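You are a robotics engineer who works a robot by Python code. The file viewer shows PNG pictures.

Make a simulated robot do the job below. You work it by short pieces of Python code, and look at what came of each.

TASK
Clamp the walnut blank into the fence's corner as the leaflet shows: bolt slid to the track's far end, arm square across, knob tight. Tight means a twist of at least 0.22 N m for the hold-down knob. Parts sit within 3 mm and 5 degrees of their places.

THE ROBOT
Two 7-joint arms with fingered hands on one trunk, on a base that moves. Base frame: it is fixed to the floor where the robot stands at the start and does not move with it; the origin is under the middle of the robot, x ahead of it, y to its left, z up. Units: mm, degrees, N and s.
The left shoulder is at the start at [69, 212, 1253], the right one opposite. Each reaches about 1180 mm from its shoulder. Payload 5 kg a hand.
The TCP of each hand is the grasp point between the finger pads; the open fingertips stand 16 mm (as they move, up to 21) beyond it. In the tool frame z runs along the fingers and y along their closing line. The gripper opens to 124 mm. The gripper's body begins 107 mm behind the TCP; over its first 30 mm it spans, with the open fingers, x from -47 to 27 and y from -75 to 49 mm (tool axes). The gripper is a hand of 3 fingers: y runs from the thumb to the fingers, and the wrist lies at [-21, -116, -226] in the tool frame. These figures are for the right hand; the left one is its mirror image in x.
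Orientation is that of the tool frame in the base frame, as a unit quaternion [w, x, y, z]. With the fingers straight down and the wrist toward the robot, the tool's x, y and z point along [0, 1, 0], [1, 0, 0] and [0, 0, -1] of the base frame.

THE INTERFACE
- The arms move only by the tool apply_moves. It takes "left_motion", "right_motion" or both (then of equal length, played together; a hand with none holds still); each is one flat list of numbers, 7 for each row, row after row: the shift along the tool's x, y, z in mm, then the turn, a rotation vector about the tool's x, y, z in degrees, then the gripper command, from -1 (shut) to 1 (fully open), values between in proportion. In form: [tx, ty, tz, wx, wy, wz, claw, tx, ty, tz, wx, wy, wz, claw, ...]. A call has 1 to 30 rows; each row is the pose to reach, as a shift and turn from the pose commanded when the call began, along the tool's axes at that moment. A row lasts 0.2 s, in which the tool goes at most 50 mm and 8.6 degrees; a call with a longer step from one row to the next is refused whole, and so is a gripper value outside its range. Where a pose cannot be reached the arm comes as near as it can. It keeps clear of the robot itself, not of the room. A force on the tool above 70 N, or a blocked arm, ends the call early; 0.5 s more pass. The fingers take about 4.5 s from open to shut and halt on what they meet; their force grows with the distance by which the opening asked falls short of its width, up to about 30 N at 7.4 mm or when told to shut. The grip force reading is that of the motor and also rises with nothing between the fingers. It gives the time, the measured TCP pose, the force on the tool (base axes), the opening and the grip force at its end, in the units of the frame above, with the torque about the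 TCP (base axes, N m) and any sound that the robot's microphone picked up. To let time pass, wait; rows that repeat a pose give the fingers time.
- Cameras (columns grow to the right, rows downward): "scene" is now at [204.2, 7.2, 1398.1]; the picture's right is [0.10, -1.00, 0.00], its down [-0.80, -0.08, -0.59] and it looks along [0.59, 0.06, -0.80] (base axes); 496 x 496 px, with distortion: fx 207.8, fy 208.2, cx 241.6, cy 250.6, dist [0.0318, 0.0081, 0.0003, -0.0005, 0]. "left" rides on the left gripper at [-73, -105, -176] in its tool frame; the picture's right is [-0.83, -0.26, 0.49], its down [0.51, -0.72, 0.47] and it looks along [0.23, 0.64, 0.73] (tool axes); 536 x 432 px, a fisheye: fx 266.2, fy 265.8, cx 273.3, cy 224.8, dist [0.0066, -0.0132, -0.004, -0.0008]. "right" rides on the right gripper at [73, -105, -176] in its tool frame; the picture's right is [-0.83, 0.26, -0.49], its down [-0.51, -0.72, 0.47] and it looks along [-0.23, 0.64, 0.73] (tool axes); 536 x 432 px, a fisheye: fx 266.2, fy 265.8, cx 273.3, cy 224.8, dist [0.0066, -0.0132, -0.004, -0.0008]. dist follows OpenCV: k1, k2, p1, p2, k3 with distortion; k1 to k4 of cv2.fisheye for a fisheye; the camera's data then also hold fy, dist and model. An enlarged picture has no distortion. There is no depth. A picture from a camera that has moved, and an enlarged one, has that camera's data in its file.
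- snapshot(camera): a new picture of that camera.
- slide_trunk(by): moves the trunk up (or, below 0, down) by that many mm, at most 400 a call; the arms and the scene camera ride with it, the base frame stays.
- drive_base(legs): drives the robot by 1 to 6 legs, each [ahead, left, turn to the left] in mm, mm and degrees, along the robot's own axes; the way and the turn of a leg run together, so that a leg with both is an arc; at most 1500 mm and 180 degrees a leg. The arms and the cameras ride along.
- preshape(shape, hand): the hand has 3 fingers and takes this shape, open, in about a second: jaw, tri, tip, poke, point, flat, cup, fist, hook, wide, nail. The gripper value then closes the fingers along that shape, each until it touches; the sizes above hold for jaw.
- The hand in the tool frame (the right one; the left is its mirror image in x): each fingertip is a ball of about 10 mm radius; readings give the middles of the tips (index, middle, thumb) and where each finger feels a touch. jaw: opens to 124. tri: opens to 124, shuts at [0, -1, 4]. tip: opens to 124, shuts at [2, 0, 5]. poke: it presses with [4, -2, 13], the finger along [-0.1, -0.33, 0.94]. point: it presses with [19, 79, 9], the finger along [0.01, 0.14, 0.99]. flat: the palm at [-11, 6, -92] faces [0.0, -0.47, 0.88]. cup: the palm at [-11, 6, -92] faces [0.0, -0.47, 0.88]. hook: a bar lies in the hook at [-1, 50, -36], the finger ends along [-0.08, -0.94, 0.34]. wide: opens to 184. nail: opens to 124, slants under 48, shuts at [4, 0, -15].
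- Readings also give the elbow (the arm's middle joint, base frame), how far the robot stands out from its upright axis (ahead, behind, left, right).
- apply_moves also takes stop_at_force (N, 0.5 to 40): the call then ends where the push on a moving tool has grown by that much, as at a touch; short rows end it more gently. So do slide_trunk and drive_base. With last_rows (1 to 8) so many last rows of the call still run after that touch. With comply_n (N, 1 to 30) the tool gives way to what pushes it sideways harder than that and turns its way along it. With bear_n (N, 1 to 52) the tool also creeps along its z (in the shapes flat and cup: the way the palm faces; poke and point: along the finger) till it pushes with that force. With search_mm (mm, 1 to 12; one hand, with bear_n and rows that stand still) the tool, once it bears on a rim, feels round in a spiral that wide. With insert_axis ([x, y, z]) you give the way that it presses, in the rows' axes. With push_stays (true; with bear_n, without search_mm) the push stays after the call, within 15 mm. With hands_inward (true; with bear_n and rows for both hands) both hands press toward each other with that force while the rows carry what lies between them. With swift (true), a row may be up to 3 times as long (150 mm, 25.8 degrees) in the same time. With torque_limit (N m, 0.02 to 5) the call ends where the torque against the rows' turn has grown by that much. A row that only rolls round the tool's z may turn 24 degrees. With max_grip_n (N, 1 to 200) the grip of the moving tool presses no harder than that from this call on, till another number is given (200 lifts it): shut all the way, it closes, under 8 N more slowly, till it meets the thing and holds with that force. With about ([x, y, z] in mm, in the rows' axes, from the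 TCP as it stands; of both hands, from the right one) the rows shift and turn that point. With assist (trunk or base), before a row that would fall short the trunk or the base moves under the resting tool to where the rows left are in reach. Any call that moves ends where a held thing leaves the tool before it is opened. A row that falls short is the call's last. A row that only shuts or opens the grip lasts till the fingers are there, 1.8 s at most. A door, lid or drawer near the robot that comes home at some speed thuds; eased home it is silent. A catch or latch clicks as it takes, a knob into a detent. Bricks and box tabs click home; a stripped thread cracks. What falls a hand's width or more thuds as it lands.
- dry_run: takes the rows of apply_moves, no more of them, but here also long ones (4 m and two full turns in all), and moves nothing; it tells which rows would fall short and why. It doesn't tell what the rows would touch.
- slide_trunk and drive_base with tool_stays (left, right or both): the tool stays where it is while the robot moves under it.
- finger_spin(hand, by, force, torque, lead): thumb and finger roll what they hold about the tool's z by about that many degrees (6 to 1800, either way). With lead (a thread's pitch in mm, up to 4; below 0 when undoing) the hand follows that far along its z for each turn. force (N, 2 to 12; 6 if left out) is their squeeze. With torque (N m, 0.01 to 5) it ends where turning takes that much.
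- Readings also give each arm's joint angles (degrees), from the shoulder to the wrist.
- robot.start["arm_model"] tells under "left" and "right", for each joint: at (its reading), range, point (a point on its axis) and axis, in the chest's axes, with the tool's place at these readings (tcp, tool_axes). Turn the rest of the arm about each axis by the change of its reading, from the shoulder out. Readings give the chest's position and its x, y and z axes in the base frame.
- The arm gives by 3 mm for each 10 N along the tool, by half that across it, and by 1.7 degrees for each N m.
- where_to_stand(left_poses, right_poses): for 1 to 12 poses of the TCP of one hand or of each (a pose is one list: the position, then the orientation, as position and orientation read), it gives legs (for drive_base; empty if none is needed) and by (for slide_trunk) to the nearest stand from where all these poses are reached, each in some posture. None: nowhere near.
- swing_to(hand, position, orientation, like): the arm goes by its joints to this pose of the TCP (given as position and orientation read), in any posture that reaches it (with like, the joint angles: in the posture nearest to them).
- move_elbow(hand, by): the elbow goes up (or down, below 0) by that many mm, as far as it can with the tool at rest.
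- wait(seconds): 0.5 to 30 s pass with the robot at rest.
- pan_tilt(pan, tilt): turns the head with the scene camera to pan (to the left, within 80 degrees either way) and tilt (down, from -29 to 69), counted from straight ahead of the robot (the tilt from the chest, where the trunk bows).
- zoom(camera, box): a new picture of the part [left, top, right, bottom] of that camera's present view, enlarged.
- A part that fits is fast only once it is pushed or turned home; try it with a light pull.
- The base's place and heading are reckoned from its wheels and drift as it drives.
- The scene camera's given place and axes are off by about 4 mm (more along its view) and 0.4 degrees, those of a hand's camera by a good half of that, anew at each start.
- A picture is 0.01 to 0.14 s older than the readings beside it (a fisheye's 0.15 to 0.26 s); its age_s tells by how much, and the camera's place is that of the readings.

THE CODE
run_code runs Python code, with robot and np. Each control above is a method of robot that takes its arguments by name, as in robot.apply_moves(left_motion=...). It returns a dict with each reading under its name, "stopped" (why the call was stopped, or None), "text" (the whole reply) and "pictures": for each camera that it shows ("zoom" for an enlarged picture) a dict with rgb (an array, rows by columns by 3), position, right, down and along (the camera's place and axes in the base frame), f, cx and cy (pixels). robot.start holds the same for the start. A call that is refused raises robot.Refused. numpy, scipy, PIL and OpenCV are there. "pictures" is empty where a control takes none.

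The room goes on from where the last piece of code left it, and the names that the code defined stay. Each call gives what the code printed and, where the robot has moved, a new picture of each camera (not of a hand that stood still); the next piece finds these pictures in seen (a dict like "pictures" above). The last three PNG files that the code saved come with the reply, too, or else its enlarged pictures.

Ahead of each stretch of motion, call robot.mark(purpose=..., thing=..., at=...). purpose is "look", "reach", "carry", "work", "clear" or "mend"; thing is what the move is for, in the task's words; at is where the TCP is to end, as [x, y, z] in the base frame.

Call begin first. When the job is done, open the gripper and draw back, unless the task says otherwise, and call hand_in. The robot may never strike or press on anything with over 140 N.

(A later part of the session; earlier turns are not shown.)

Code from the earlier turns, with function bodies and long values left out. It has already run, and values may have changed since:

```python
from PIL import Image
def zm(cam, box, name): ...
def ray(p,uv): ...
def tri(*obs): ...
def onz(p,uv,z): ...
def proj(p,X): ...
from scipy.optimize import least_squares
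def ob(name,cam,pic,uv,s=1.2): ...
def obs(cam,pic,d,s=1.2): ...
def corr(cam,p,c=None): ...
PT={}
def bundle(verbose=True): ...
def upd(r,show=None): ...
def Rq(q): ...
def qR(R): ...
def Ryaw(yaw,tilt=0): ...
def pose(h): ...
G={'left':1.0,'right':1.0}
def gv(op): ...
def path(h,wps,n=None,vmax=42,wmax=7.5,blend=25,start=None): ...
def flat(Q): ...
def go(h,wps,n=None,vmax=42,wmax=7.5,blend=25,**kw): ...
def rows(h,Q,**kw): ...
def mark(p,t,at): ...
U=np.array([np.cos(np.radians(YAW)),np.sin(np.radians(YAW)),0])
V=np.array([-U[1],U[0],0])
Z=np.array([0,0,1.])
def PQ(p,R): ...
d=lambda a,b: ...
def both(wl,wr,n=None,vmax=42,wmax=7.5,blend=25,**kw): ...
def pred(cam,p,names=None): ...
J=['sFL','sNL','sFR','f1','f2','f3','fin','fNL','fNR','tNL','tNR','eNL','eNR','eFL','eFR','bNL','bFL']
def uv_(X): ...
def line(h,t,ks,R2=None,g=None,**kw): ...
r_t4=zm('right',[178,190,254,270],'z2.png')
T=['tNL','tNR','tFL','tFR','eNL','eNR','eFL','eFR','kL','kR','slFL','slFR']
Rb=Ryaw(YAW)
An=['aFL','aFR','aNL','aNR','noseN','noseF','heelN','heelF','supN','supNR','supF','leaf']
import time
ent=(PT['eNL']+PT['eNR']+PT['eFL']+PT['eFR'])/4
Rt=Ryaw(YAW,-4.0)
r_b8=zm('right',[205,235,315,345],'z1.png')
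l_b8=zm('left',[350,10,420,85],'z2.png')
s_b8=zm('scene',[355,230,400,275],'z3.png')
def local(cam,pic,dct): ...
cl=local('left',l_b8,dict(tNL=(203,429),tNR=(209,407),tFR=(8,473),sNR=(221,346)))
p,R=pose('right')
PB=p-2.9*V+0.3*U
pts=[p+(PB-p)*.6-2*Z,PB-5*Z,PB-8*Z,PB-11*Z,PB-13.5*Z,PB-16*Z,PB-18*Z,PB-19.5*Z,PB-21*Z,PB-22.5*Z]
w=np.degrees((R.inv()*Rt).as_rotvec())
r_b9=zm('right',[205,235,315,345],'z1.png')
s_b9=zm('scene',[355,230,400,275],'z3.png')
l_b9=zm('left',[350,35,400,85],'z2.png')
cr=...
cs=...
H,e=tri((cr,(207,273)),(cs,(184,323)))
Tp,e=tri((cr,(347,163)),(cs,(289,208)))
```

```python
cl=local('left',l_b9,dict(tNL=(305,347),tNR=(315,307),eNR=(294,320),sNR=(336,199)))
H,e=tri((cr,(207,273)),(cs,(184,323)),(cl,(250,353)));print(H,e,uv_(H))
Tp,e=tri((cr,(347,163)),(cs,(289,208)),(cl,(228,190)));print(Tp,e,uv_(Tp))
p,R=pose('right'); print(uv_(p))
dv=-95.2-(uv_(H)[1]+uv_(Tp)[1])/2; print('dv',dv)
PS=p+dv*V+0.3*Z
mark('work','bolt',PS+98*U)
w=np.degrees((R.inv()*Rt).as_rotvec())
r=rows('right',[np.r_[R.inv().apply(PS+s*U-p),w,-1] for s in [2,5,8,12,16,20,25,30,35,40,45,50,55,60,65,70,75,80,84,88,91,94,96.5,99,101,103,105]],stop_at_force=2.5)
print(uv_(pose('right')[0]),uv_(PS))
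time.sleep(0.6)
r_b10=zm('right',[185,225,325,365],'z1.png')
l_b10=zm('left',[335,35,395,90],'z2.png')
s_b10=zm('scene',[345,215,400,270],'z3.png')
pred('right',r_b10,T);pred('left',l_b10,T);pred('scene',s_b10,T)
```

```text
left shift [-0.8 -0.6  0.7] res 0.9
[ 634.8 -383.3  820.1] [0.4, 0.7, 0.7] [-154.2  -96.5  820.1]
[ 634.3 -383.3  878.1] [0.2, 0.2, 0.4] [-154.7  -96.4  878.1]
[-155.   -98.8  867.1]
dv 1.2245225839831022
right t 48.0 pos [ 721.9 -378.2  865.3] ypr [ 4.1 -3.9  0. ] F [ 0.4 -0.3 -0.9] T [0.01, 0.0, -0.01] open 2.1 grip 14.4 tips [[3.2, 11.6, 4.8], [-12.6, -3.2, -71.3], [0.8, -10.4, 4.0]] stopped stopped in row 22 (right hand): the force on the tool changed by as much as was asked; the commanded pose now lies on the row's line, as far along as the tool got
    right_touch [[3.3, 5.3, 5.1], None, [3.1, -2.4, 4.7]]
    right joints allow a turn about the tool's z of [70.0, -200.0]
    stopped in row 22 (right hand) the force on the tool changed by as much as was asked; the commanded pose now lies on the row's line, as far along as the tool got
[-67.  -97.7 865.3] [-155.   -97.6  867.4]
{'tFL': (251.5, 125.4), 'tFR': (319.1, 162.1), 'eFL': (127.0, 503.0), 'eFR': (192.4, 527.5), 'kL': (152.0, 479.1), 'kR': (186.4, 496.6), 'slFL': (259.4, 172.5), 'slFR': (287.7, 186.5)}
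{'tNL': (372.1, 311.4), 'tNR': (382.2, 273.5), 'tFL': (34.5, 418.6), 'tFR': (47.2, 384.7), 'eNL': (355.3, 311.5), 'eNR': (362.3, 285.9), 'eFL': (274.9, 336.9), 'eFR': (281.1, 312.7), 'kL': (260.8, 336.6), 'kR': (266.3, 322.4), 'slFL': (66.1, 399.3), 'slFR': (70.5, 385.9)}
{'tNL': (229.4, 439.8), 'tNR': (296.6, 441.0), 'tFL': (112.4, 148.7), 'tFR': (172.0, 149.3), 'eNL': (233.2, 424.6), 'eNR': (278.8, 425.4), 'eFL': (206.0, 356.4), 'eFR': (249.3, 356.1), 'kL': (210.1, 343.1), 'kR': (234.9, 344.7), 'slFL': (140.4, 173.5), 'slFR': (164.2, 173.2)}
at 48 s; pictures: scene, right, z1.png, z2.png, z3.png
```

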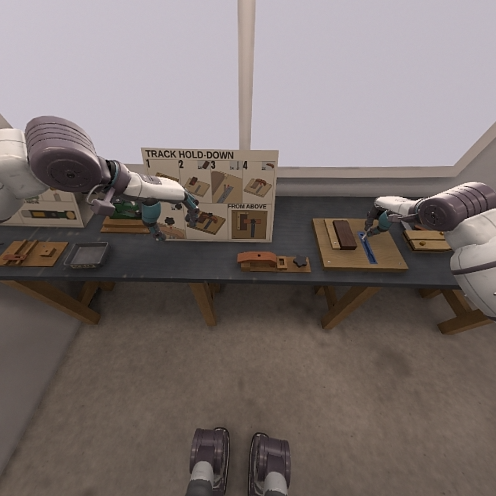

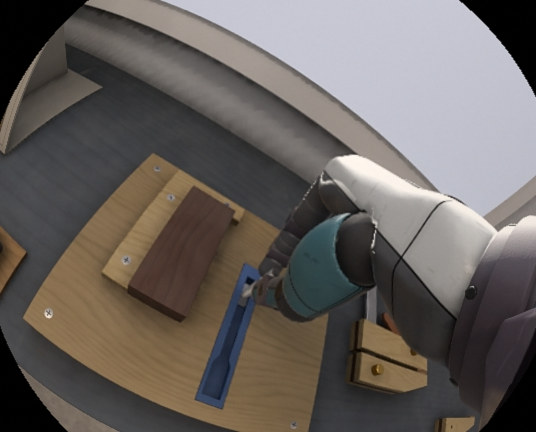

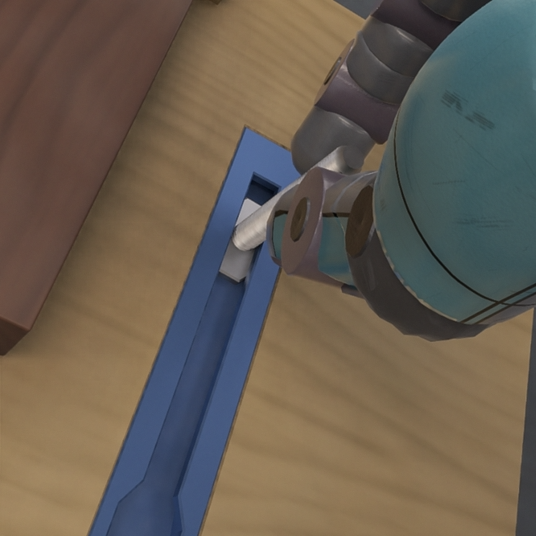

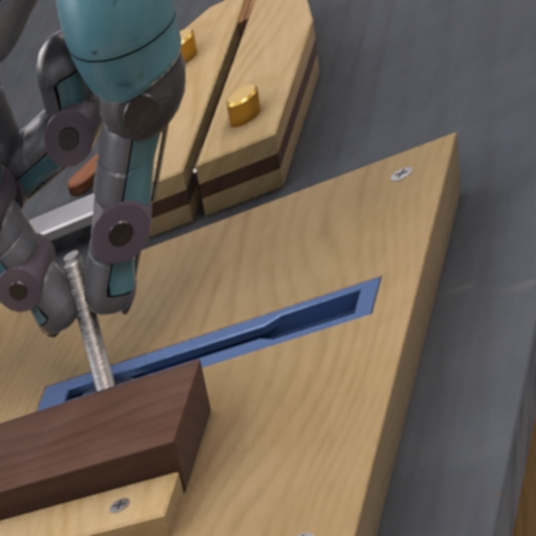

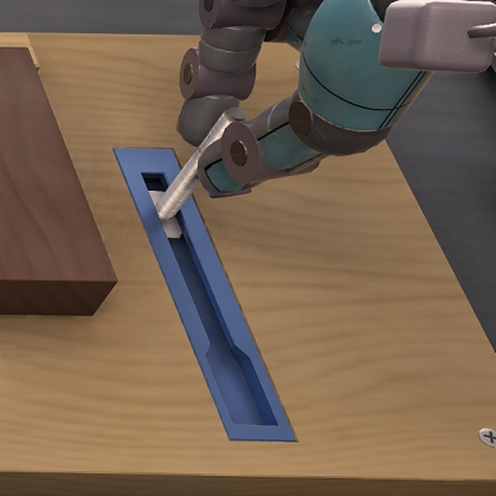

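```python
p,R=pose('right')
mark('work','bolt',p+14*U)
w=np.degrees((R.inv()*Rt).as_rotvec())
r=rows('right',[np.r_[R.inv().apply(s*U+0.9*Z),w,-1] for s in [2,5,8,10,12,13.5,15,16.5,18]],stop_at_force=3.5)
print(uv_(pose('right')[0]))
time.sleep(0.6)
r_b10=zm('right',[205,235,315,345],'z1.png')
l_b10=zm('left',[322,40,372,85],'z2.png')
s_b10=zm('scene',[345,215,387,257],'z3.png')
pred('right',r_b10,T);pred('left',l_b10,T+J);pred('scene',s_b10,T)
```

```text
right t 49.2 pos [ 723.7 -377.9  866.8] ypr [ 4.1 -3.8  0.1] F [ 1.2  0.2 -0.6] T [0.01, 0.0, -0.03] open 1.9 grip 14.9 tips [[3.1, 11.1, 5.2], [-12.6, -3.2, -71.3], [0.8, -10.4, 4.0]] stopped stopped in row 3 (right hand): the force on the tool changed by as much as was asked; the commanded pose now lies on the row's line, as far along as the tool got
    right_touch [[2.4, 4.9, 4.3], None, [3.2, -3.0, 3.9]]
    right joints allow a turn about the tool's z of [70.0, -200.0]
    stopped in row 3 (right hand) the force on the tool changed by as much as was asked; the commanded pose now lies on the row's line, as far along as the tool got
[-65.2 -97.5 866.8]
{'tFL': (201.0, 135.9), 'tFR': (291.2, 184.6), 'slFL': (210.9, 199.1), 'slFR': (248.8, 217.7)}
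{'tFL': (137.1, 419.2), 'tFR': (153.7, 375.0), 'eFL': (450.7, 312.6), 'eFR': (458.8, 281.1), 'kL': (432.3, 312.2), 'kR': (439.5, 293.7), 'slFL': (178.3, 394.1), 'slFR': (184.0, 376.5), 'sFR': (79.8, 296.5), 'f2': (247.4, 533.4), 'fNR': (323.6, 488.2)}
{'tFL': (144.5, 194.7), 'tFR': (222.5, 195.6), 'eFL': (267.1, 466.9), 'eFR': (323.9, 466.6), 'kL': (272.5, 449.5), 'kR': (305.0, 451.6), 'slFL': (181.1, 227.2), 'slFR': (212.3, 226.8)}
at 49 s; pictures: scene, right, z1.png, z2.png, z3.png
```

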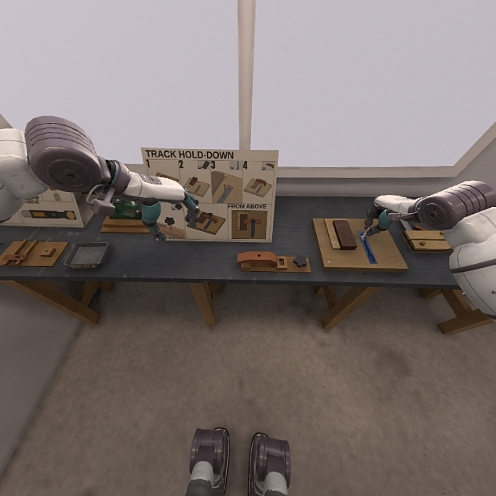

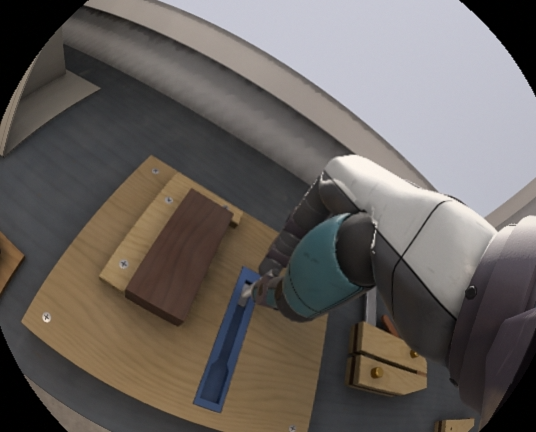

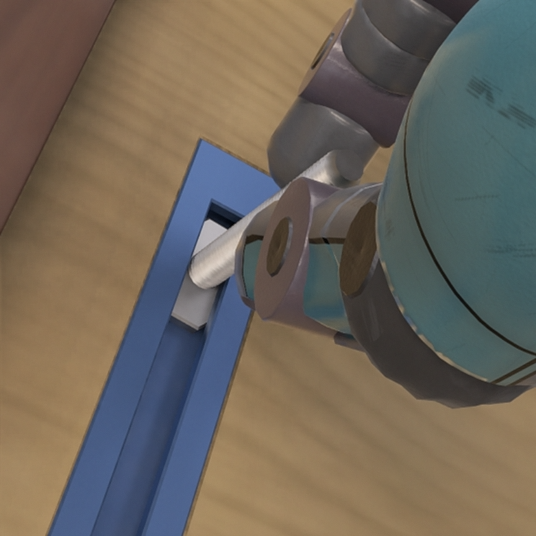

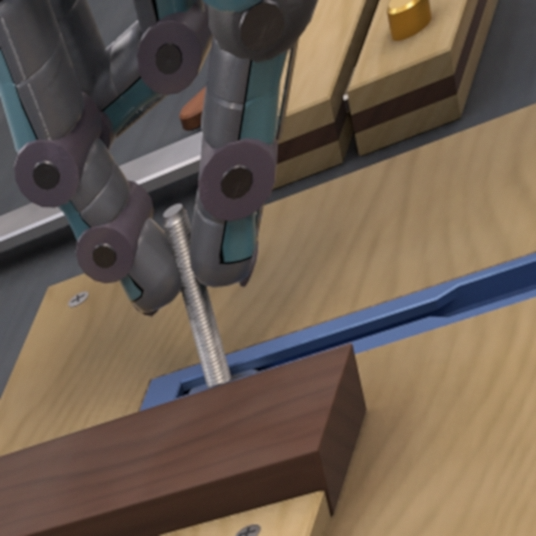

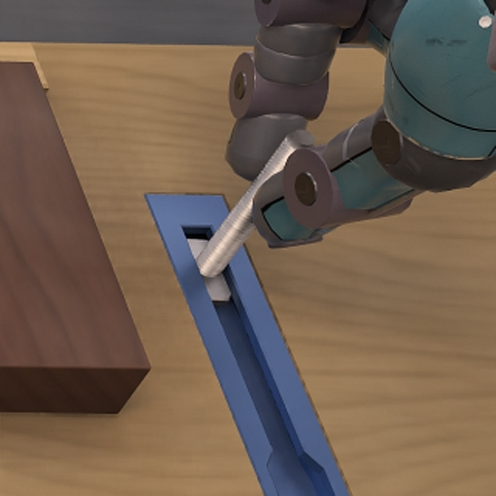

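```python
print(r['text'])
cr=local('right',r_b10,dict(tFL=(200,138),slFL=(211,200)))
for uv in [(205,271),(210,218),(228,227),(173,316),(199,327)]: print(uv,uv_(onz(cr,uv,820)),uv_(onz(cr,uv,819)))
q=zm('right',[230,258,274,310],'z1.png')
im=q['rgb'].astype(float); Image.fromarray(np.clip(255*(im/255)**0.55,0,255).astype(np.uint8)).save('z1.png')
im=r_t4['rgb'][50:150,285:385]; Image.fromarray(np.clip(255*(im/255.)**0.55,0,255).astype(np.uint8)).resize((600,600),Image.BICUBIC).save('z2.png')
q2=zm('scene',[228,205,270,242],'z3.png')
```

```text
time_s: 49.2
left_position: [560.8, 214.0, 988.5]
left_orientation: [0.001, 0.924, 0.382, -0.001]
left_force: [0.3, 0.6, 0.9]
left_torque: [-0.01, -0.01, 0.01]
left_opening: 65.0
left_grip_force: 0.1
left_shape: jaw
left_fingertips: [[-9.1, 42.8, 5.0], [15.5, 43.1, 4.9], [0.2, -44.3, 3.2]]
left_joint angles: [99.7, 74.5, -77.9, 132.2, 75.4, -54.1, 15.0]
left_elbow: [227.8, 659.3, 1212.9]
right_position: [723.7, -377.9, 866.8]
right_orientation: [0.022, 0.681, 0.731, 0.025]
right_force: [1.2, 0.2, -0.6]
right_torque: [0.01, 0.0, -0.03]
right_opening: 1.9
right_grip_force: 14.9
right_shape: tip
right_fingertips: [[3.1, 11.1, 5.2], [-12.6, -3.2, -71.3], [0.8, -10.4, 4.0]]
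right_touch: [[2.4, 4.9, 4.3], -, [3.2, -3.0, 3.9]]
right_joint angles: [45.2, 51.6, -17.5, 109.9, 40.8, -68.8, 24.1]
right_elbow: [201.4, -579.9, 975.8]
right joints allow a turn about the tool's z of: [70.0, -200.0]
trunk travel left (down, up): [-447.0, 117.0]
robot x, y, heading: [-1.9, -0.8, -0.3]
stands out: [773.0, 260.0, 746.0, 676.0]
chest position: [49.6, -0.0, 1261.6]
chest axes: [[0.899, 0.0001, -0.438], [0.0, 1.0, 0.0], [0.438, 0.0, 0.899]]
head pan, tilt: [5.6, 53.6]
stopped in row 3 (right hand): the force on the tool changed by as much as was asked; the commanded pose now lies on the row's line, as far along as the tool got
right shift [0.2 0.1 0.3] res 0.6
(205, 271) [-62.3 -95.6 820. ] [-61.8 -95.9 819. ]
(210, 218) [-50.6 -92.7 820. ] [-50. -93. 819.]
(228, 227) [-50.4 -97.3 820. ] [-49.8 -97.6 819. ]
(173, 316) [-74.5 -92.4 820. ] [-74.1 -92.7 819. ]
(199, 327) [-74.1 -98.4 820. ] [-73.6 -98.7 819. ]
at 49 s; pictures: z1.png, z2.png, z3.png
```

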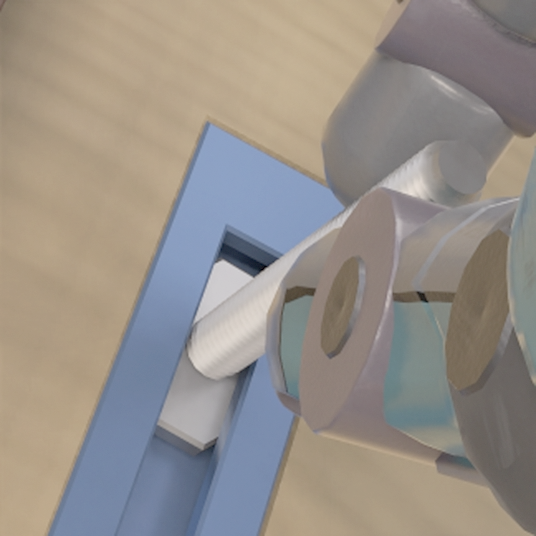

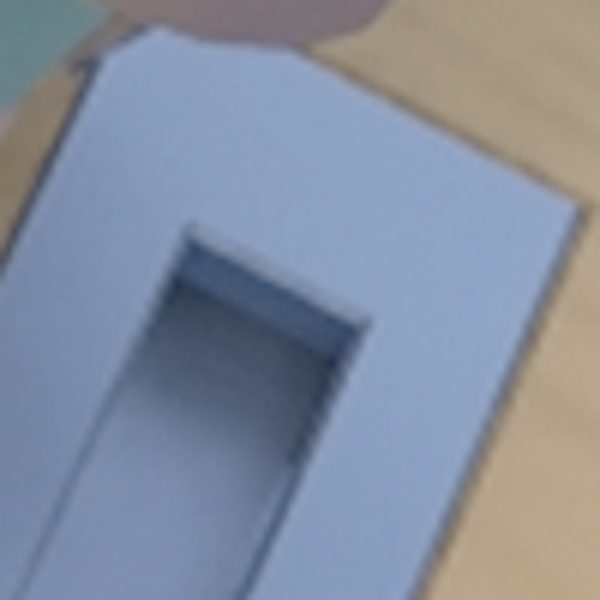

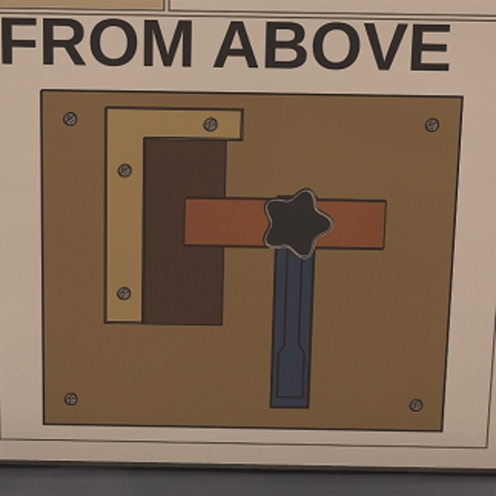

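```python
p,R=pose('right')
mark('work','bolt',p+10.5*U)
r=rows('right',[np.r_[Rt.inv().apply(s*U-0.2*Z),0,0,0,-1] for s in [2,4,6,7.5,9,10,11,12]],stop_at_force=7)
print(uv_(pose('right')[0]))
time.sleep(0.6)
r_b10=zm('right',[205,235,315,345],'z1.png')
l_b10=zm('left',[322,40,372,85],'z2.png')
s_b10=zm('scene',[345,215,387,257],'z3.png')
pred('right',r_b10,T);pred('left',l_b10,T+J);pred('scene',s_b10,T)
```

```text
right t 51.2 pos [ 736.2 -379.   867.8] ypr [ 4.1 -3.8  0.1] F [-2.3  0.3 -2.5] T [0.0, 0.06, 0.04] open 1.9 grip 14.8 tips [[3.1, 11.1, 5.2], [-12.6, -3.2, -71.3], [0.8, -10.4, 4.0]] stopped None
    right_touch [[3.1, 4.4, 4.4], None, [3.4, -2.3, 4.4]]
    right joints allow a turn about the tool's z of [70.0, -200.0]
[-52.8 -99.5 867.8]
{'tFL': (185.0, 181.5), 'tFR': (278.4, 230.8), 'slFL': (194.9, 248.2), 'slFR': (234.2, 266.9)}
{'tFL': (136.9, 419.1), 'tFR': (153.5, 374.8), 'eFL': (450.6, 312.4), 'eFR': (458.7, 280.9), 'kL': (432.1, 312.0), 'kR': (439.4, 293.6), 'slFL': (178.1, 393.9), 'slFR': (183.8, 376.3), 'sFR': (79.6, 296.4), 'f2': (247.3, 533.3), 'fNR': (323.4, 488.1)}
{'tFL': (144.6, 194.4), 'tFR': (222.6, 195.3), 'eFL': (267.3, 466.7), 'eFR': (324.0, 466.3), 'kL': (272.6, 449.3), 'kR': (305.1, 451.3), 'slFL': (181.2, 226.9), 'slFR': (212.4, 226.6)}
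at 51 s; pictures: scene, right, z1.png, z2.png, z3.png
```

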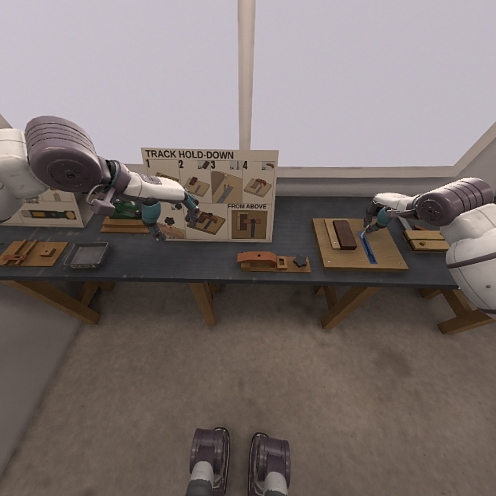

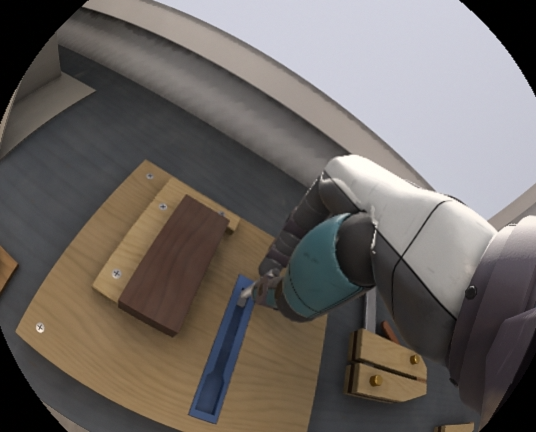

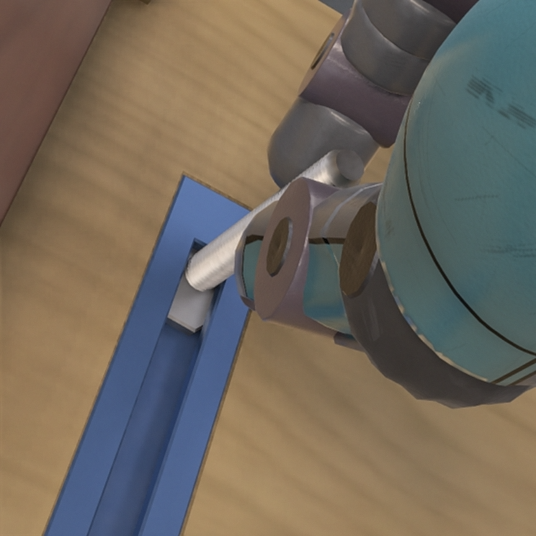

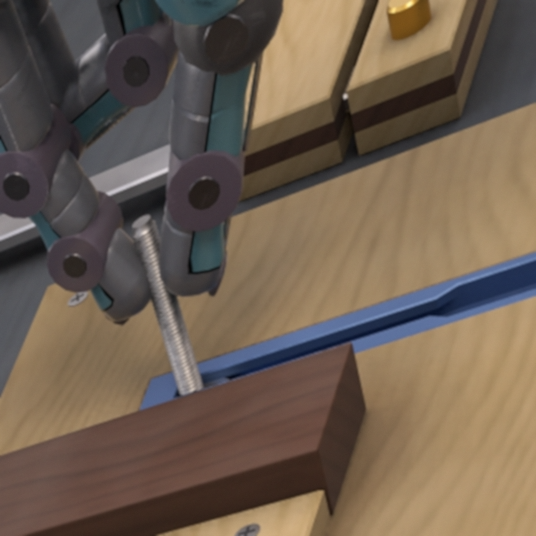

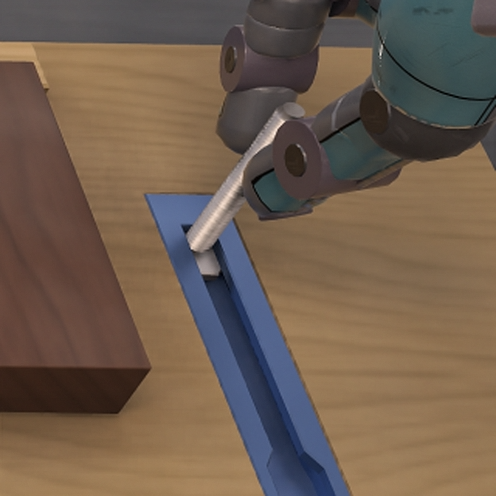

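```python
cr=local('right',r_b10,dict(tFL=(183,174),slFL=(193,239)))
for uv in [(201,275),(168,317),(194,330)]: print(uv,uv_(onz(cr,uv,820.5)))
cs=local('scene',s_b10,dict(tFL=(144,193),tFR=(223,194),slFL=(181,225)))
for uv in [(203,275),(218,275)]: print(uv,uv_(onz(cs,uv,820.5)))
cl=local('left',l_b10,dict(sFR=(78,299),tFR=(151,379),kR=(437,297)))
Tp,e=tri((cr,(349,164)),(cs,(292,111)),(cl,(141,221)));print(Tp,e,uv_(Tp))
```

```text
right shift [-1.3 -1.2 -0.3] res 0.6
(201, 275) [-53.6 -95.6 820.5]
(168, 317) [-65.2 -91.9 820.5]
(194, 330) [-65.1 -98.1 820.5]
scene shift [-0.4 -0.1 -0.3] res 0.5
(203, 275) [-65.7 -93.3 820.5]
(218, 275) [-65.6 -97.8 820.5]
left shift [-0.7 -0.8  0.5] res 0.9
[ 736.9 -376.3  877.9] [0.3, 0.3, 0.5] [-51.9 -96.8 877.9]
at 51 s; pictures: none, as the robot has not moved
```

```python
p,R=pose('right')
mark('clear','bolt',p+60*Z)
r=rows('right',[[0.5,-0.6,0.3,0,0,0,gv(36)],[0.5,-0.6,0.3,0,0,0,gv(38)]])
r=go('right',[(p+32*Z,None,gv(50)),(p+[-15,35,62],Rb,gv(60))],vmax=26,blend=14)
hole=np.mean([PT[n] for n in ('aFL','aFR','aNL','aNR')],0)
mark('reach','arm',hole-[0,6,4.5])
r=upd(robot.preshape(shape='jaw',hand='right'),'right');G['right']=1.0
time.sleep(0.6)
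r_b11=zm('right',[190,215,330,385],'z1.png')
l_b11=zm('left',[322,40,372,85],'z2.png')
s_b11=zm('scene',[345,215,387,257],'z3.png')
pred('right',r_b11,T);pred('left',l_b11,T+J);pred('scene',s_b11,T)
```

```text
right t 53.3 pos [ 735.  -377.2  866.1] ypr [ 4.1 -3.8  0.1] F [-0.5  0.1  0.2] T [0.01, -0.01, 0.02] open 35.7 grip 0.0 tips [[0.4, 28.6, 5.0], [-12.4, -3.4, -56.7], [0.1, -29.3, 4.5]] stopped None
    right joints allow a turn about the tool's z of [70.0, -200.0]
right t 55.0 pos [ 720.2 -344.1  930.1] ypr [ 3.9 -0.3 -0.3] F [-0.5  0.6 -0.7] T [-0.01, -0.01, 0.04] open 57.1 grip 0.0 tips [[-0.3, 39.1, 5.2], [-12.4, -3.4, -56.7], [0.5, -41.6, 3.8]] stopped None
    right joints allow a turn about the tool's z of [60.0, -200.0]
right t 55.9 pos [ 720.3 -344.2  930. ] ypr [ 3.9 -0.3 -0.3] F [ 0.3 -0.7  0.6] T [0.02, 0.02, 0.01] open 113.7 grip 0.1 tips [[9.2, 71.0, 3.8], [-15.6, 63.4, 3.9], [0.4, -71.7, 2.0]] stopped None
{'tFL': (243.5, 218.7), 'tFR': (288.6, 241.7), 'eFL': (159.9, 482.7), 'eFR': (200.1, 497.0), 'kL': (175.4, 466.7), 'kR': (196.6, 477.2), 'slFL': (248.0, 252.7), 'slFR': (266.8, 261.3)}
{'tFL': (136.7, 419.3), 'tFR': (153.3, 375.0), 'eFL': (450.3, 312.7), 'eFR': (458.4, 281.2), 'kL': (431.9, 312.3), 'kR': (439.1, 293.8), 'slFL': (177.9, 394.1), 'slFR': (183.6, 376.5), 'sFR': (79.4, 296.6), 'f2': (247.1, 533.5), 'fNR': (323.2, 488.3)}
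{'tFL': (144.6, 194.7), 'tFR': (222.6, 195.6), 'eFL': (267.2, 466.9), 'eFR': (324.0, 466.6), 'kL': (272.6, 449.5), 'kR': (305.1, 451.6), 'slFL': (181.2, 227.2), 'slFR': (212.4, 226.8)}
at 57 s; pictures: scene, right, z1.png, z2.png, z3.png
```

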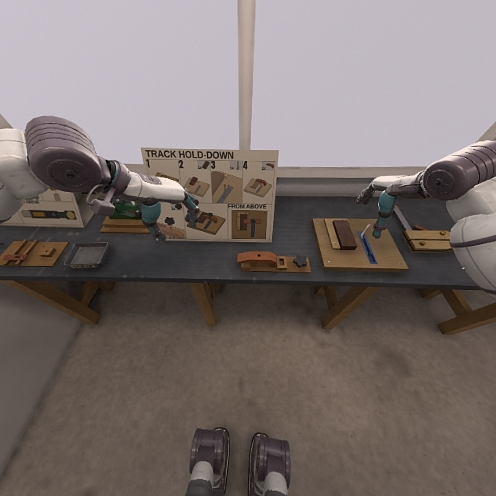

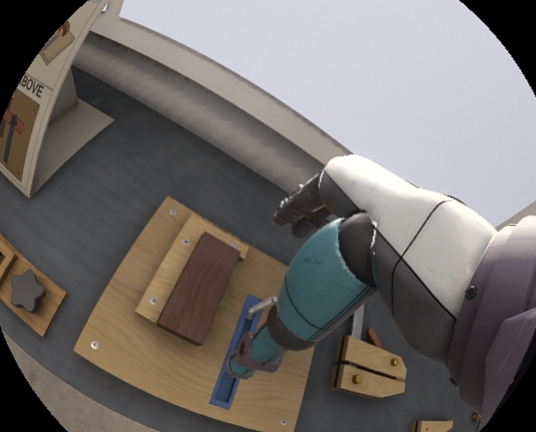

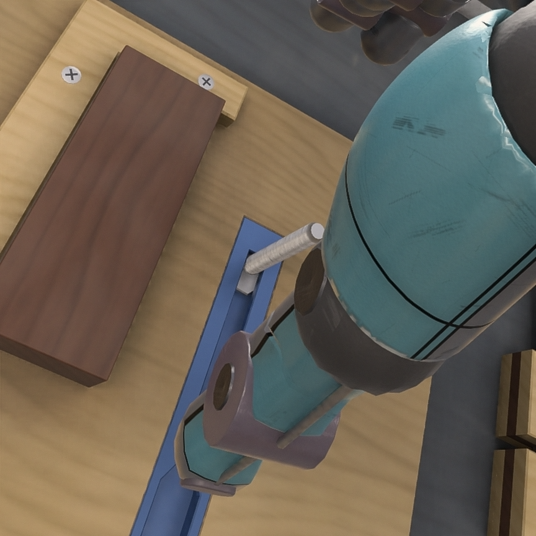

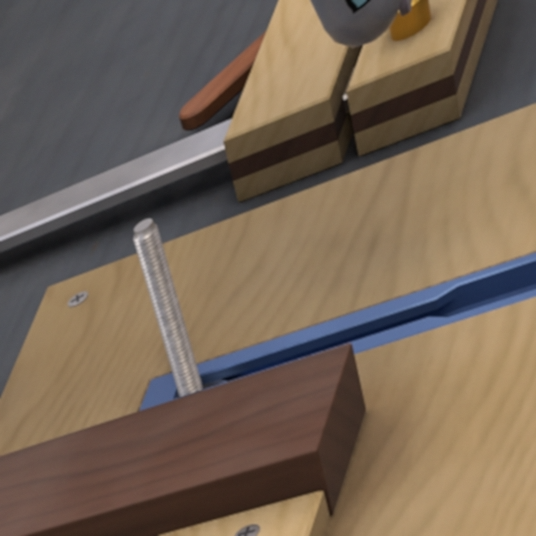

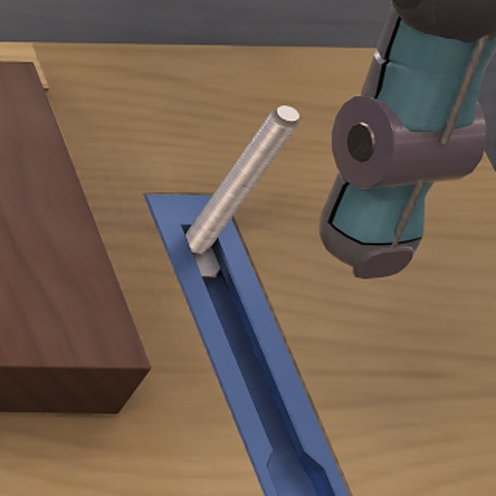

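```python
cr=local('right',r_b11,dict(tFL=(244,215),slFL=(249,249),f1=(72,74.5),f3=(206.5,82)))
cs=local('scene',s_b11,dict(tFL=(144,193),tFR=(223,194),slFL=(181,225)))
cl=local('left',l_b11,dict(sFR=(77,299),tFR=(151,379),kR=(437,297)))
BOLT,e=tri((cr,(317.5,231)),(cs,(288,113.5)),(cl,(143.5,226)));print(BOLT,e,uv_(BOLT))
for uv in [(127,45),(225,100),(107,380)]: print('blank',uv_(onz(cr,uv,846)))
e=PT['noseN']+PT['noseF']-PT['heelN']-PT['heelF']; ayaw=np.degrees(np.arctan2(e[1],e[0]))-90
print(ayaw,hole,[uv_(PT[n])-uv_(hole) for n in ('noseN','noseF','heelN','heelF','heelNb','heelNbi','supN')])
tgt=hole-6*V; tgt[2]=880
r=go('right',[([605,-90,922],Rb,gv(58)),(tgt+[0,-4,18],None,gv(56)),(tgt,None,gv(56))],vmax=36)
time.sleep(0.6)
r_a12=zm('right',[160,215,340,385],'z1.png')
l_a12=zm('left',[320,105,430,220],'z2.png')
pred('right',r_a12,An);pred('left',l_a12,An)
```

```text
right shift [-1.2 -0.3  0.2] res 1.1
scene shift [-0.4 -0.1 -0.4] res 0.5
left shift [-0.6 -0.9  0.4] res 0.9
[ 736.2 -375.2  877. ] [0.2, 0.1, 0.2] [-52.5 -95.7 877. ]
blank [ -2.2  -0.7 846. ]
blank [ -2.1 -49.5 846. ]
blank [-121.1  -50.3  846. ]
4.035445510697343 [592.3 -12.6 850.6] [array([-14.7,  70.6, -16.3]), array([ 14.8,  70.2, -13.8]), array([-15.7, -55.3, -14. ]), array([ 15.3, -55.9, -14.1]), array([-16.4, -55.8, -43.6]), array([-15.4, -40.6, -45.4]), array([-29.6,  57.9, -25.2])]
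right t 62.3 pos [593.2 -18.5 882.1] ypr [ 4.2 -0.1  0.1] F [0.3 0.1 0.3] T [-0.01, 0.0, 0.01] open 56.1 grip 0.0 tips [[8.7, 37.9, 4.9], [-15.2, 37.9, 4.5], [-0.1, -39.0, 3.0]] stopped None
    right joints allow a turn about the tool's z of [20.0, -250.0]
{'aFL': (276.7, 180.5), 'aFR': (298.4, 191.8), 'aNL': (268.1, 203.0), 'aNR': (290.3, 214.1), 'noseN': (72.6, 154.9), 'noseF': (117.6, 85.9), 'heelN': (378.4, 310.3), 'heelF': (396.8, 236.5), 'supN': (78.9, 218.0), 'supNR': (156.1, 256.0), 'supF': (157.0, 84.1), 'leaf': (384.9, 112.4)}
{'aFL': (140.2, 339.1), 'aFR': (145.2, 320.9), 'aNL': (162.7, 338.4), 'aNR': (167.3, 320.1), 'noseN': (159.7, 499.4), 'noseF': (85.8, 491.3), 'heelN': (227.9, 245.6), 'heelF': (156.4, 251.5), 'supN': (210.7, 485.1), 'supNR': (226.7, 422.7), 'supF': (67.5, 478.7), 'leaf': (20.9, 318.3)}
at 62 s; pictures: scene, right, z1.png, z2.png
```

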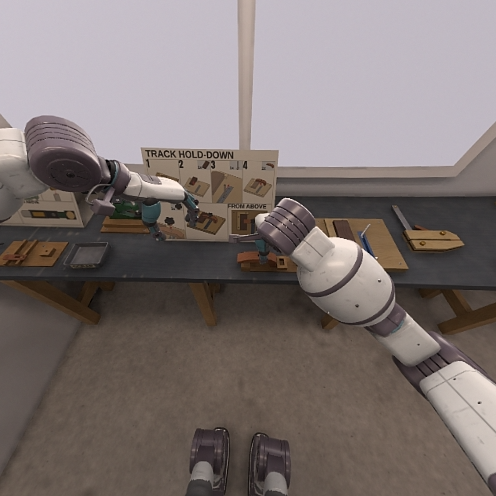

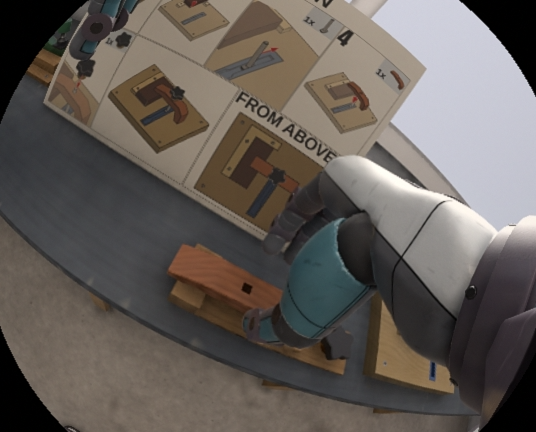

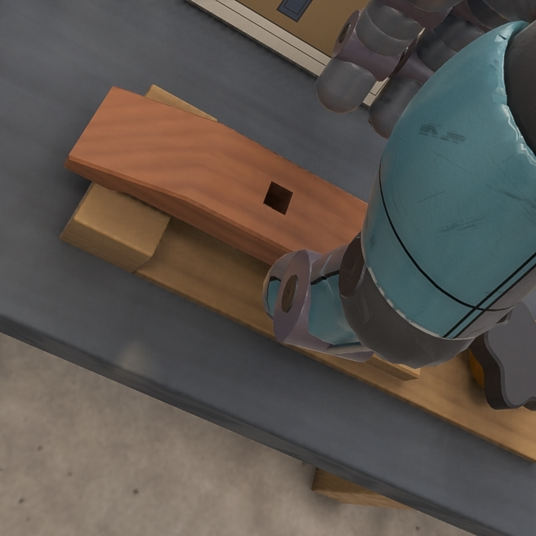

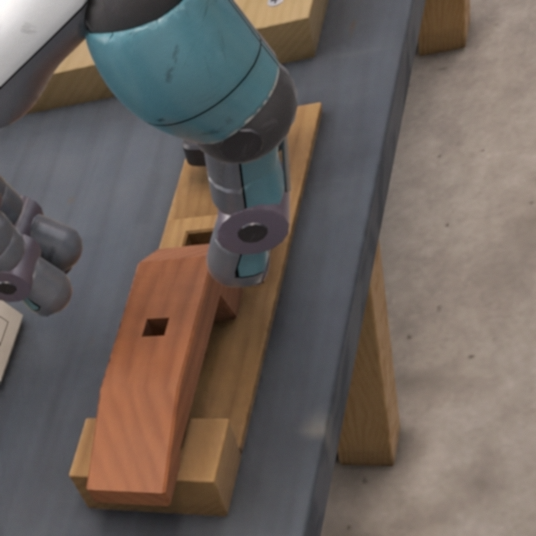

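```python
p,R=pose('right')
c=corr('right',r_a12)
h=np.mean([onz(c,uv,850.6) for uv in [(272,181),(293,192),(263,203),(286,215)]],0); print(h,R.inv().apply(h-p))
tgt=h-7*V+0.7*U; tgt[2]=846
mark('reach','arm',tgt)
r=go('right',[(tgt,Rb,gv(48))],vmax=16,max_grip_n=22)
r=rows('right',[[0,0,0,0,0,0,gv(14)]]*3)
time.sleep(0.8)
r_a13=zm('right',[150,215,320,375],'z1.png')
l_a13=zm('left',[320,105,430,220],'z2.png')
pred('right',r_a13,An);pred('left',l_a13,An)
```

```text
[591.1 -11.  850.6] [ 7.6 -1.6 31.5]
right t 63.8 pos [592.4 -18.8 843.1] ypr [ 4.3 -0.   0.2] F [-0.2  1.3 -0.2] T [0.01, -0.04, 0.01] open 47.7 grip 0.0 tips [[8.6, 32.9, 3.9], [-15.3, 33.8, 4.6], [0.2, -34.6, 3.2]] stopped None
    right joints allow a turn about the tool's z of [20.0, -250.0]
right t 65.2 pos [592.4 -18.9 843.1] ypr [ 4.3 -0.2  0.2] F [-1.3  0.3  0. ] T [0.01, -0.02, -0.03] open 26.9 grip 22.1 tips [[9.2, 21.9, 5.3], [-15.9, 22.8, 3.9], [-0.5, -24.7, 2.6]] stopped None
    right_mean force [-0.04, 0.1, 0.15]
    right_touch [[9.5, 14.7, 5.7], [-16.1, 15.9, 3.6], [0.0, -17.3, 3.4]]
    right joints allow a turn about the tool's z of [20.0, -250.0]
{'aFL': (376.2, 145.5), 'aFR': (401.7, 159.4), 'aNL': (367.2, 171.2), 'aNR': (393.4, 185.0), 'noseN': (133.8, 111.2), 'noseF': (185.6, 33.0), 'heelN': (495.0, 302.3), 'heelF': (511.7, 217.4), 'supN': (141.6, 187.2), 'supNR': (233.5, 234.2), 'supF': (229.7, 36.0), 'leaf': (484.8, 82.2)}
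{'aFL': (140.2, 338.8), 'aFR': (145.2, 320.6), 'aNL': (162.7, 338.0), 'aNR': (167.4, 319.8), 'noseN': (159.7, 499.0), 'noseF': (85.8, 490.9), 'heelN': (227.9, 245.3), 'heelF': (156.4, 251.2), 'supN': (210.7, 484.8), 'supNR': (226.7, 422.3), 'supF': (67.5, 478.4), 'leaf': (20.9, 318.0)}
at 65 s; pictures: scene, right, z1.png, z2.png
```

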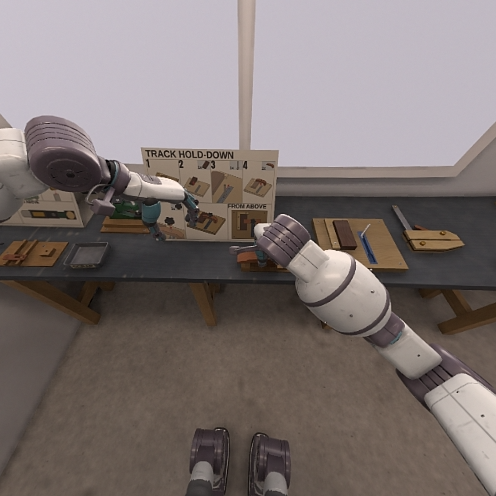

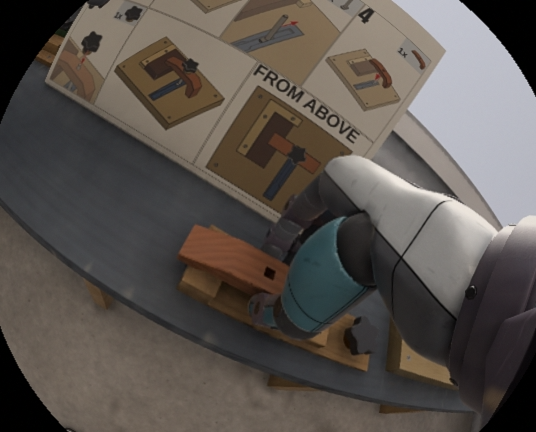

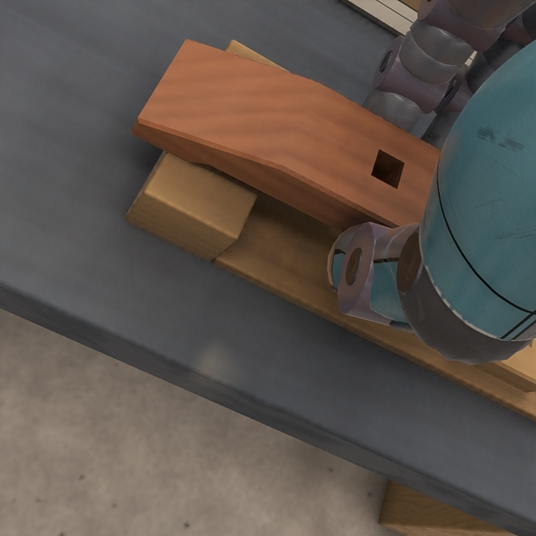

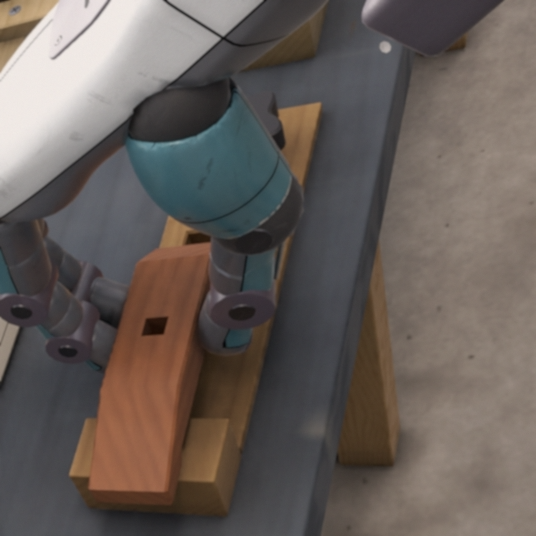

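```python
p,R=pose('right')
c=corr('right',r_a13)
zt=850.6-1.2
HT=R.inv().apply(np.mean([onz(c,uv,zt) for uv in [(380,149),(405,163),(371,174),(397,188)]],0)-p); print(HT)
tgt=BOLT-Rb.apply(HT*[1,1,0]); tgt[2]=897
mark('carry','arm',[tgt[0],tgt[1],864])
r=go('right',[(p+[0,0,50],None,None),([625,-110,930],Rb,None),([tgt[0],tgt[1]+6,932],Rb,None),(tgt,Rb,None)],vmax=34,blend=16)
time.sleep(0.8)
r_a14=zm('right',[150,215,320,375],'z1.png')
l_a14=zm('left',[315,28,385,98],'z2.png')
s_a14=zm('scene',[340,198,405,263],'z3.png')
pred('right',r_a14,T+J);pred('left',l_a14,T+J);pred('scene',s_a14,T+J)
p,R=pose('right');print([proj(corr(c,q),p+R.apply(HT)) for c,q in (('right',r_a14),('left',l_a14),('scene',s_a14))],[proj(corr(c,q),BOLT) for c,q in (('right',r_a14),('left',l_a14),('scene',s_a14))])
```

```text
[ 4.5  0.8 -6.3]
right t 68.8 pos [ 734.5 -379.9  896. ] ypr [ 4.3  0.3 -0.1] F [0.3 0.1 0.2] T [0.04, 0.03, -0.01] open 26.9 grip 21.4 tips [[9.2, 21.9, 5.3], [-15.9, 22.8, 3.9], [0.3, -24.3, 3.3]] stopped None
    right_touch [[8.6, 16.2, 5.7], [-15.9, 16.1, 3.3], [1.6, -16.3, 3.3]]
    right joints allow a turn about the tool's z of [70.0, -200.0]
{'tFL': (276.5, 182.8), 'tFR': (328.1, 209.9), 'eFL': (159.2, 476.9), 'eFR': (207.5, 494.1), 'kL': (179.3, 458.7), 'kR': (204.6, 471.2), 'slFL': (279.8, 220.1), 'slFR': (301.5, 230.4), 'sFR': (487.5, 188.7), 'f1': (78.8, 16.1), 'f3': (239.3, 32.7)}
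{'tNL': (431.1, 299.9), 'tNR': (439.4, 268.7), 'tFL': (152.5, 388.4), 'tFR': (163.0, 360.4), 'eNL': (417.2, 300.0), 'eNR': (423.0, 278.9), 'eFL': (350.9, 321.0), 'eFR': (356.0, 301.0), 'kL': (339.2, 320.7), 'kR': (343.8, 309.1), 'slFL': (178.6, 372.5), 'slFR': (182.2, 361.4), 'sNL': (372.0, 489.8), 'sFR': (116.3, 310.8), 'f1': (70.7, 500.9), 'f2': (222.3, 460.6), 'f3': (48.5, 447.7), 'fin': (44.6, 493.9), 'fNL': (259.6, 467.4), 'fNR': (270.5, 432.0), 'bNL': (409.9, 506.8)}
{'tFL': (135.4, 255.1), 'tFR': (185.9, 255.7), 'eNL': (237.8, 489.1), 'eNR': (276.5, 489.8), 'eFL': (214.8, 431.3), 'eFR': (251.5, 431.0), 'kL': (218.2, 420.0), 'kR': (239.3, 421.3), 'slFL': (159.1, 276.2), 'slFR': (179.3, 275.9), 'sFR': (297.3, 185.6), 'f3': (28.2, 169.3), 'fNR': (12.1, 381.2)}
[array([386. , 170.3]), array([145.9, 210.4]), array([258.5, 165.4])] [array([349.8, 192.4]), array([158.6, 263.9]), array([228.5, 204. ])]
at 69 s; pictures: scene, right, z1.png, z2.png, z3.png
```

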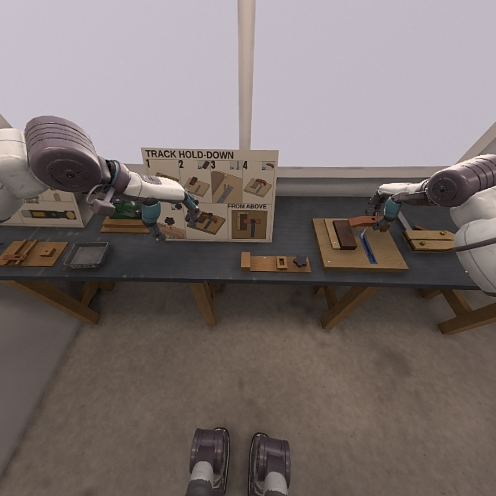

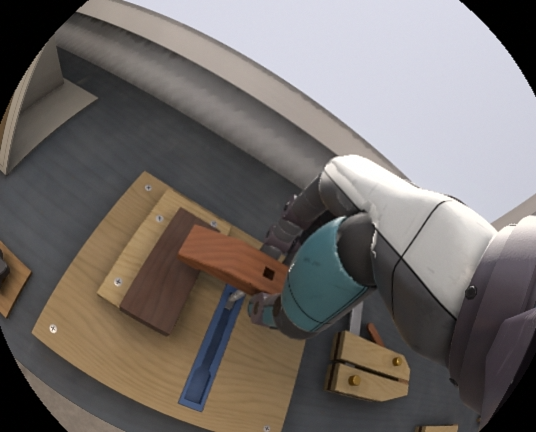

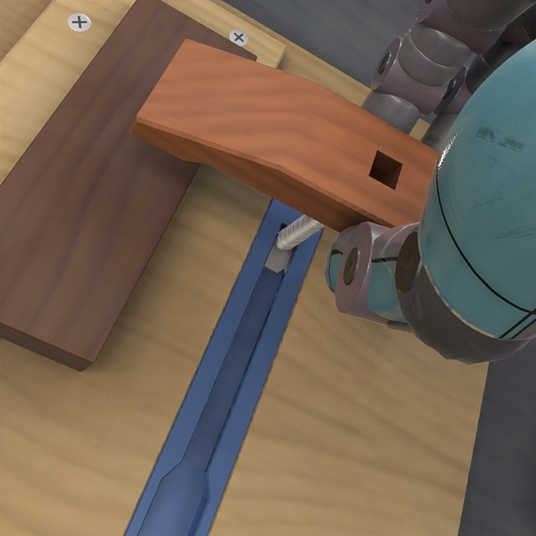

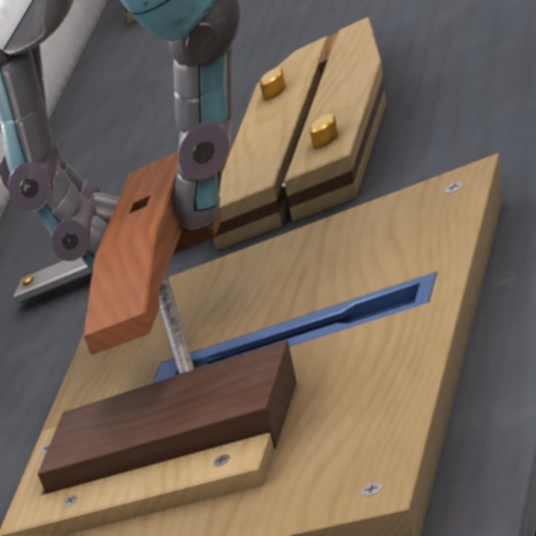

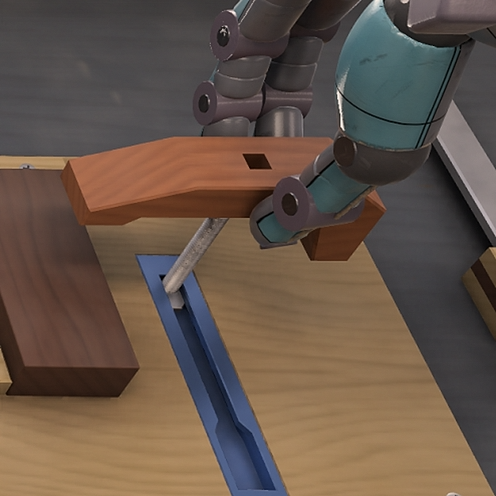

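```python
l_a15=zm('left',[322,40,372,85],'z2.png')
s_a15=zm('scene',[345,205,387,247],'z3.png')
r_a15=zm('right',[195,250,295,410],'z1.png')
pred('right',r_a15,T+J);pred('left',l_a15,T+J);pred('scene',s_a15,T+J)
```

```text
{'tNL': (47.1, 514.5), 'tFL': (241.9, 75.8), 'tFR': (293.0, 102.6), 'eNL': (72.3, 488.8), 'eNR': (126.0, 507.3), 'eFL': (125.7, 367.1), 'eFR': (173.5, 384.1), 'kL': (145.6, 349.1), 'kR': (170.7, 361.5), 'slFL': (245.2, 112.8), 'slFR': (266.6, 122.9), 'sFR': (450.8, 81.6)}
{'tFL': (137.3, 419.7), 'tFR': (153.9, 375.4), 'eFL': (451.0, 313.1), 'eFR': (459.1, 281.6), 'kL': (432.6, 312.7), 'kR': (439.8, 294.3), 'slFL': (178.6, 394.5), 'slFR': (184.3, 377.0), 'sFR': (80.1, 297.0), 'f2': (247.8, 533.9), 'fNR': (323.9, 488.7)}
{'tFL': (145.4, 312.3), 'tFR': (223.6, 313.1), 'slFL': (182.1, 344.8), 'slFR': (213.4, 344.5), 'sFR': (396.1, 204.5)}
at 69 s; pictures: z2.png, z3.png, z1.png
```

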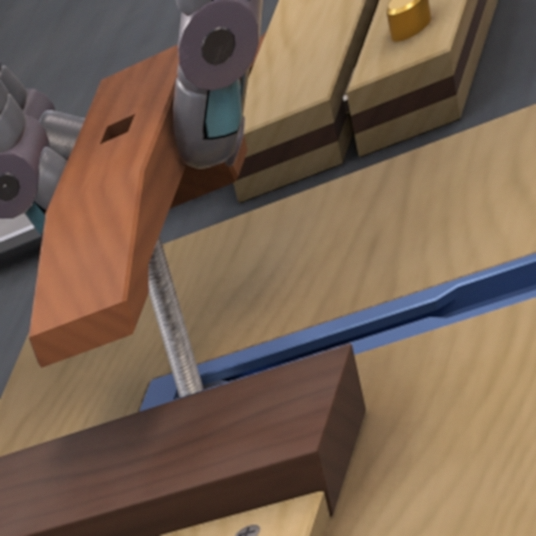

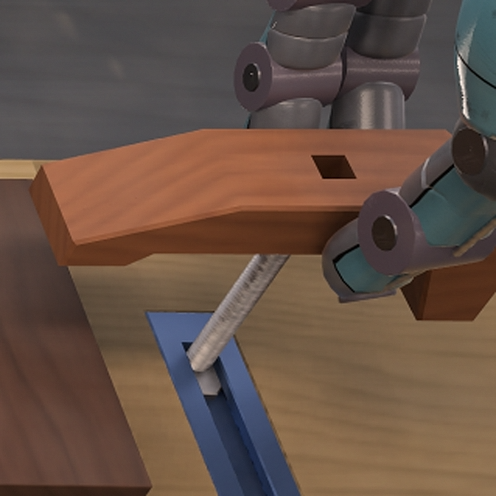

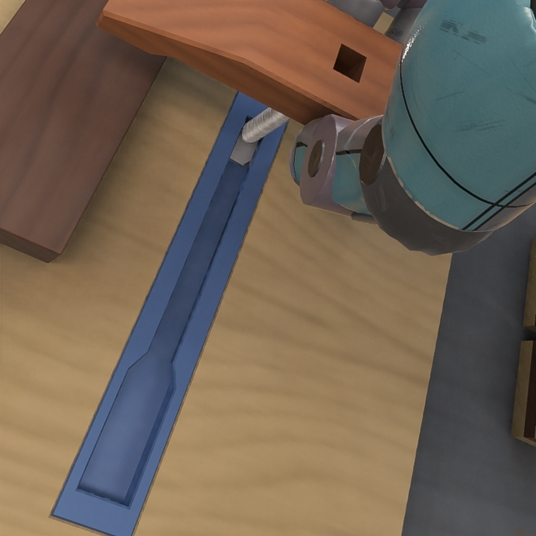

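```python
cr=local('right',r_a14,dict(slFL=(281.5,222.5),f1=(79,21.5),f3=(238.5,37)))
cs=local('scene',s_a15,dict(tFL=(145,311),tFR=(224,312),slFL=(182,342.5)))
cl=local('left',l_a15,dict(sFR=(77,299),tFR=(151,379),kR=(437,297)))
hr=np.mean([(378,151),(403,165),(369,177),(395,190)],0);hs=np.mean([(311,155),(344,155),(322,178),(356,178)],0);hl=np.mean([(107,125),(134,114),(100,143),(128,133)],0)
Hh,e=tri((cr,hr),(cs,hs),(cl,hl));print(Hh,e,uv_(Hh)-uv_(BOLT))
nF,e1=tri((cr,(186,39)),(cs,(44,163)),(cl,(30,338)));nN,e2=tri((cr,(137,118)),(cs,(79,241)),(cl,(125,302)))
print(uv_(nF)-uv_(Hh),e1,uv_(nN)-uv_(Hh),e2)
p,R=pose('right');print(R.inv().apply(Hh-p))
```

```text
right shift [0.8 1.  1.1] res 1.4
scene shift [-0.4 -0.1 -0.3] res 0.7
left shift [-0.8 -0.9  0.2] res 0.9
[ 733.9 -373.1  906.4] [0.4, 1.1, 1.1] [-2.1  2.3 29.4]
[ 15.1  68.8 -15.9] [0.2, 0.8, 0.8] [-15.5  68.2 -15.5] [0.2, 0.7, 0.5]
[  6.8  -0.1 -10.4]
at 69 s; pictures: none, as the robot has not moved
```

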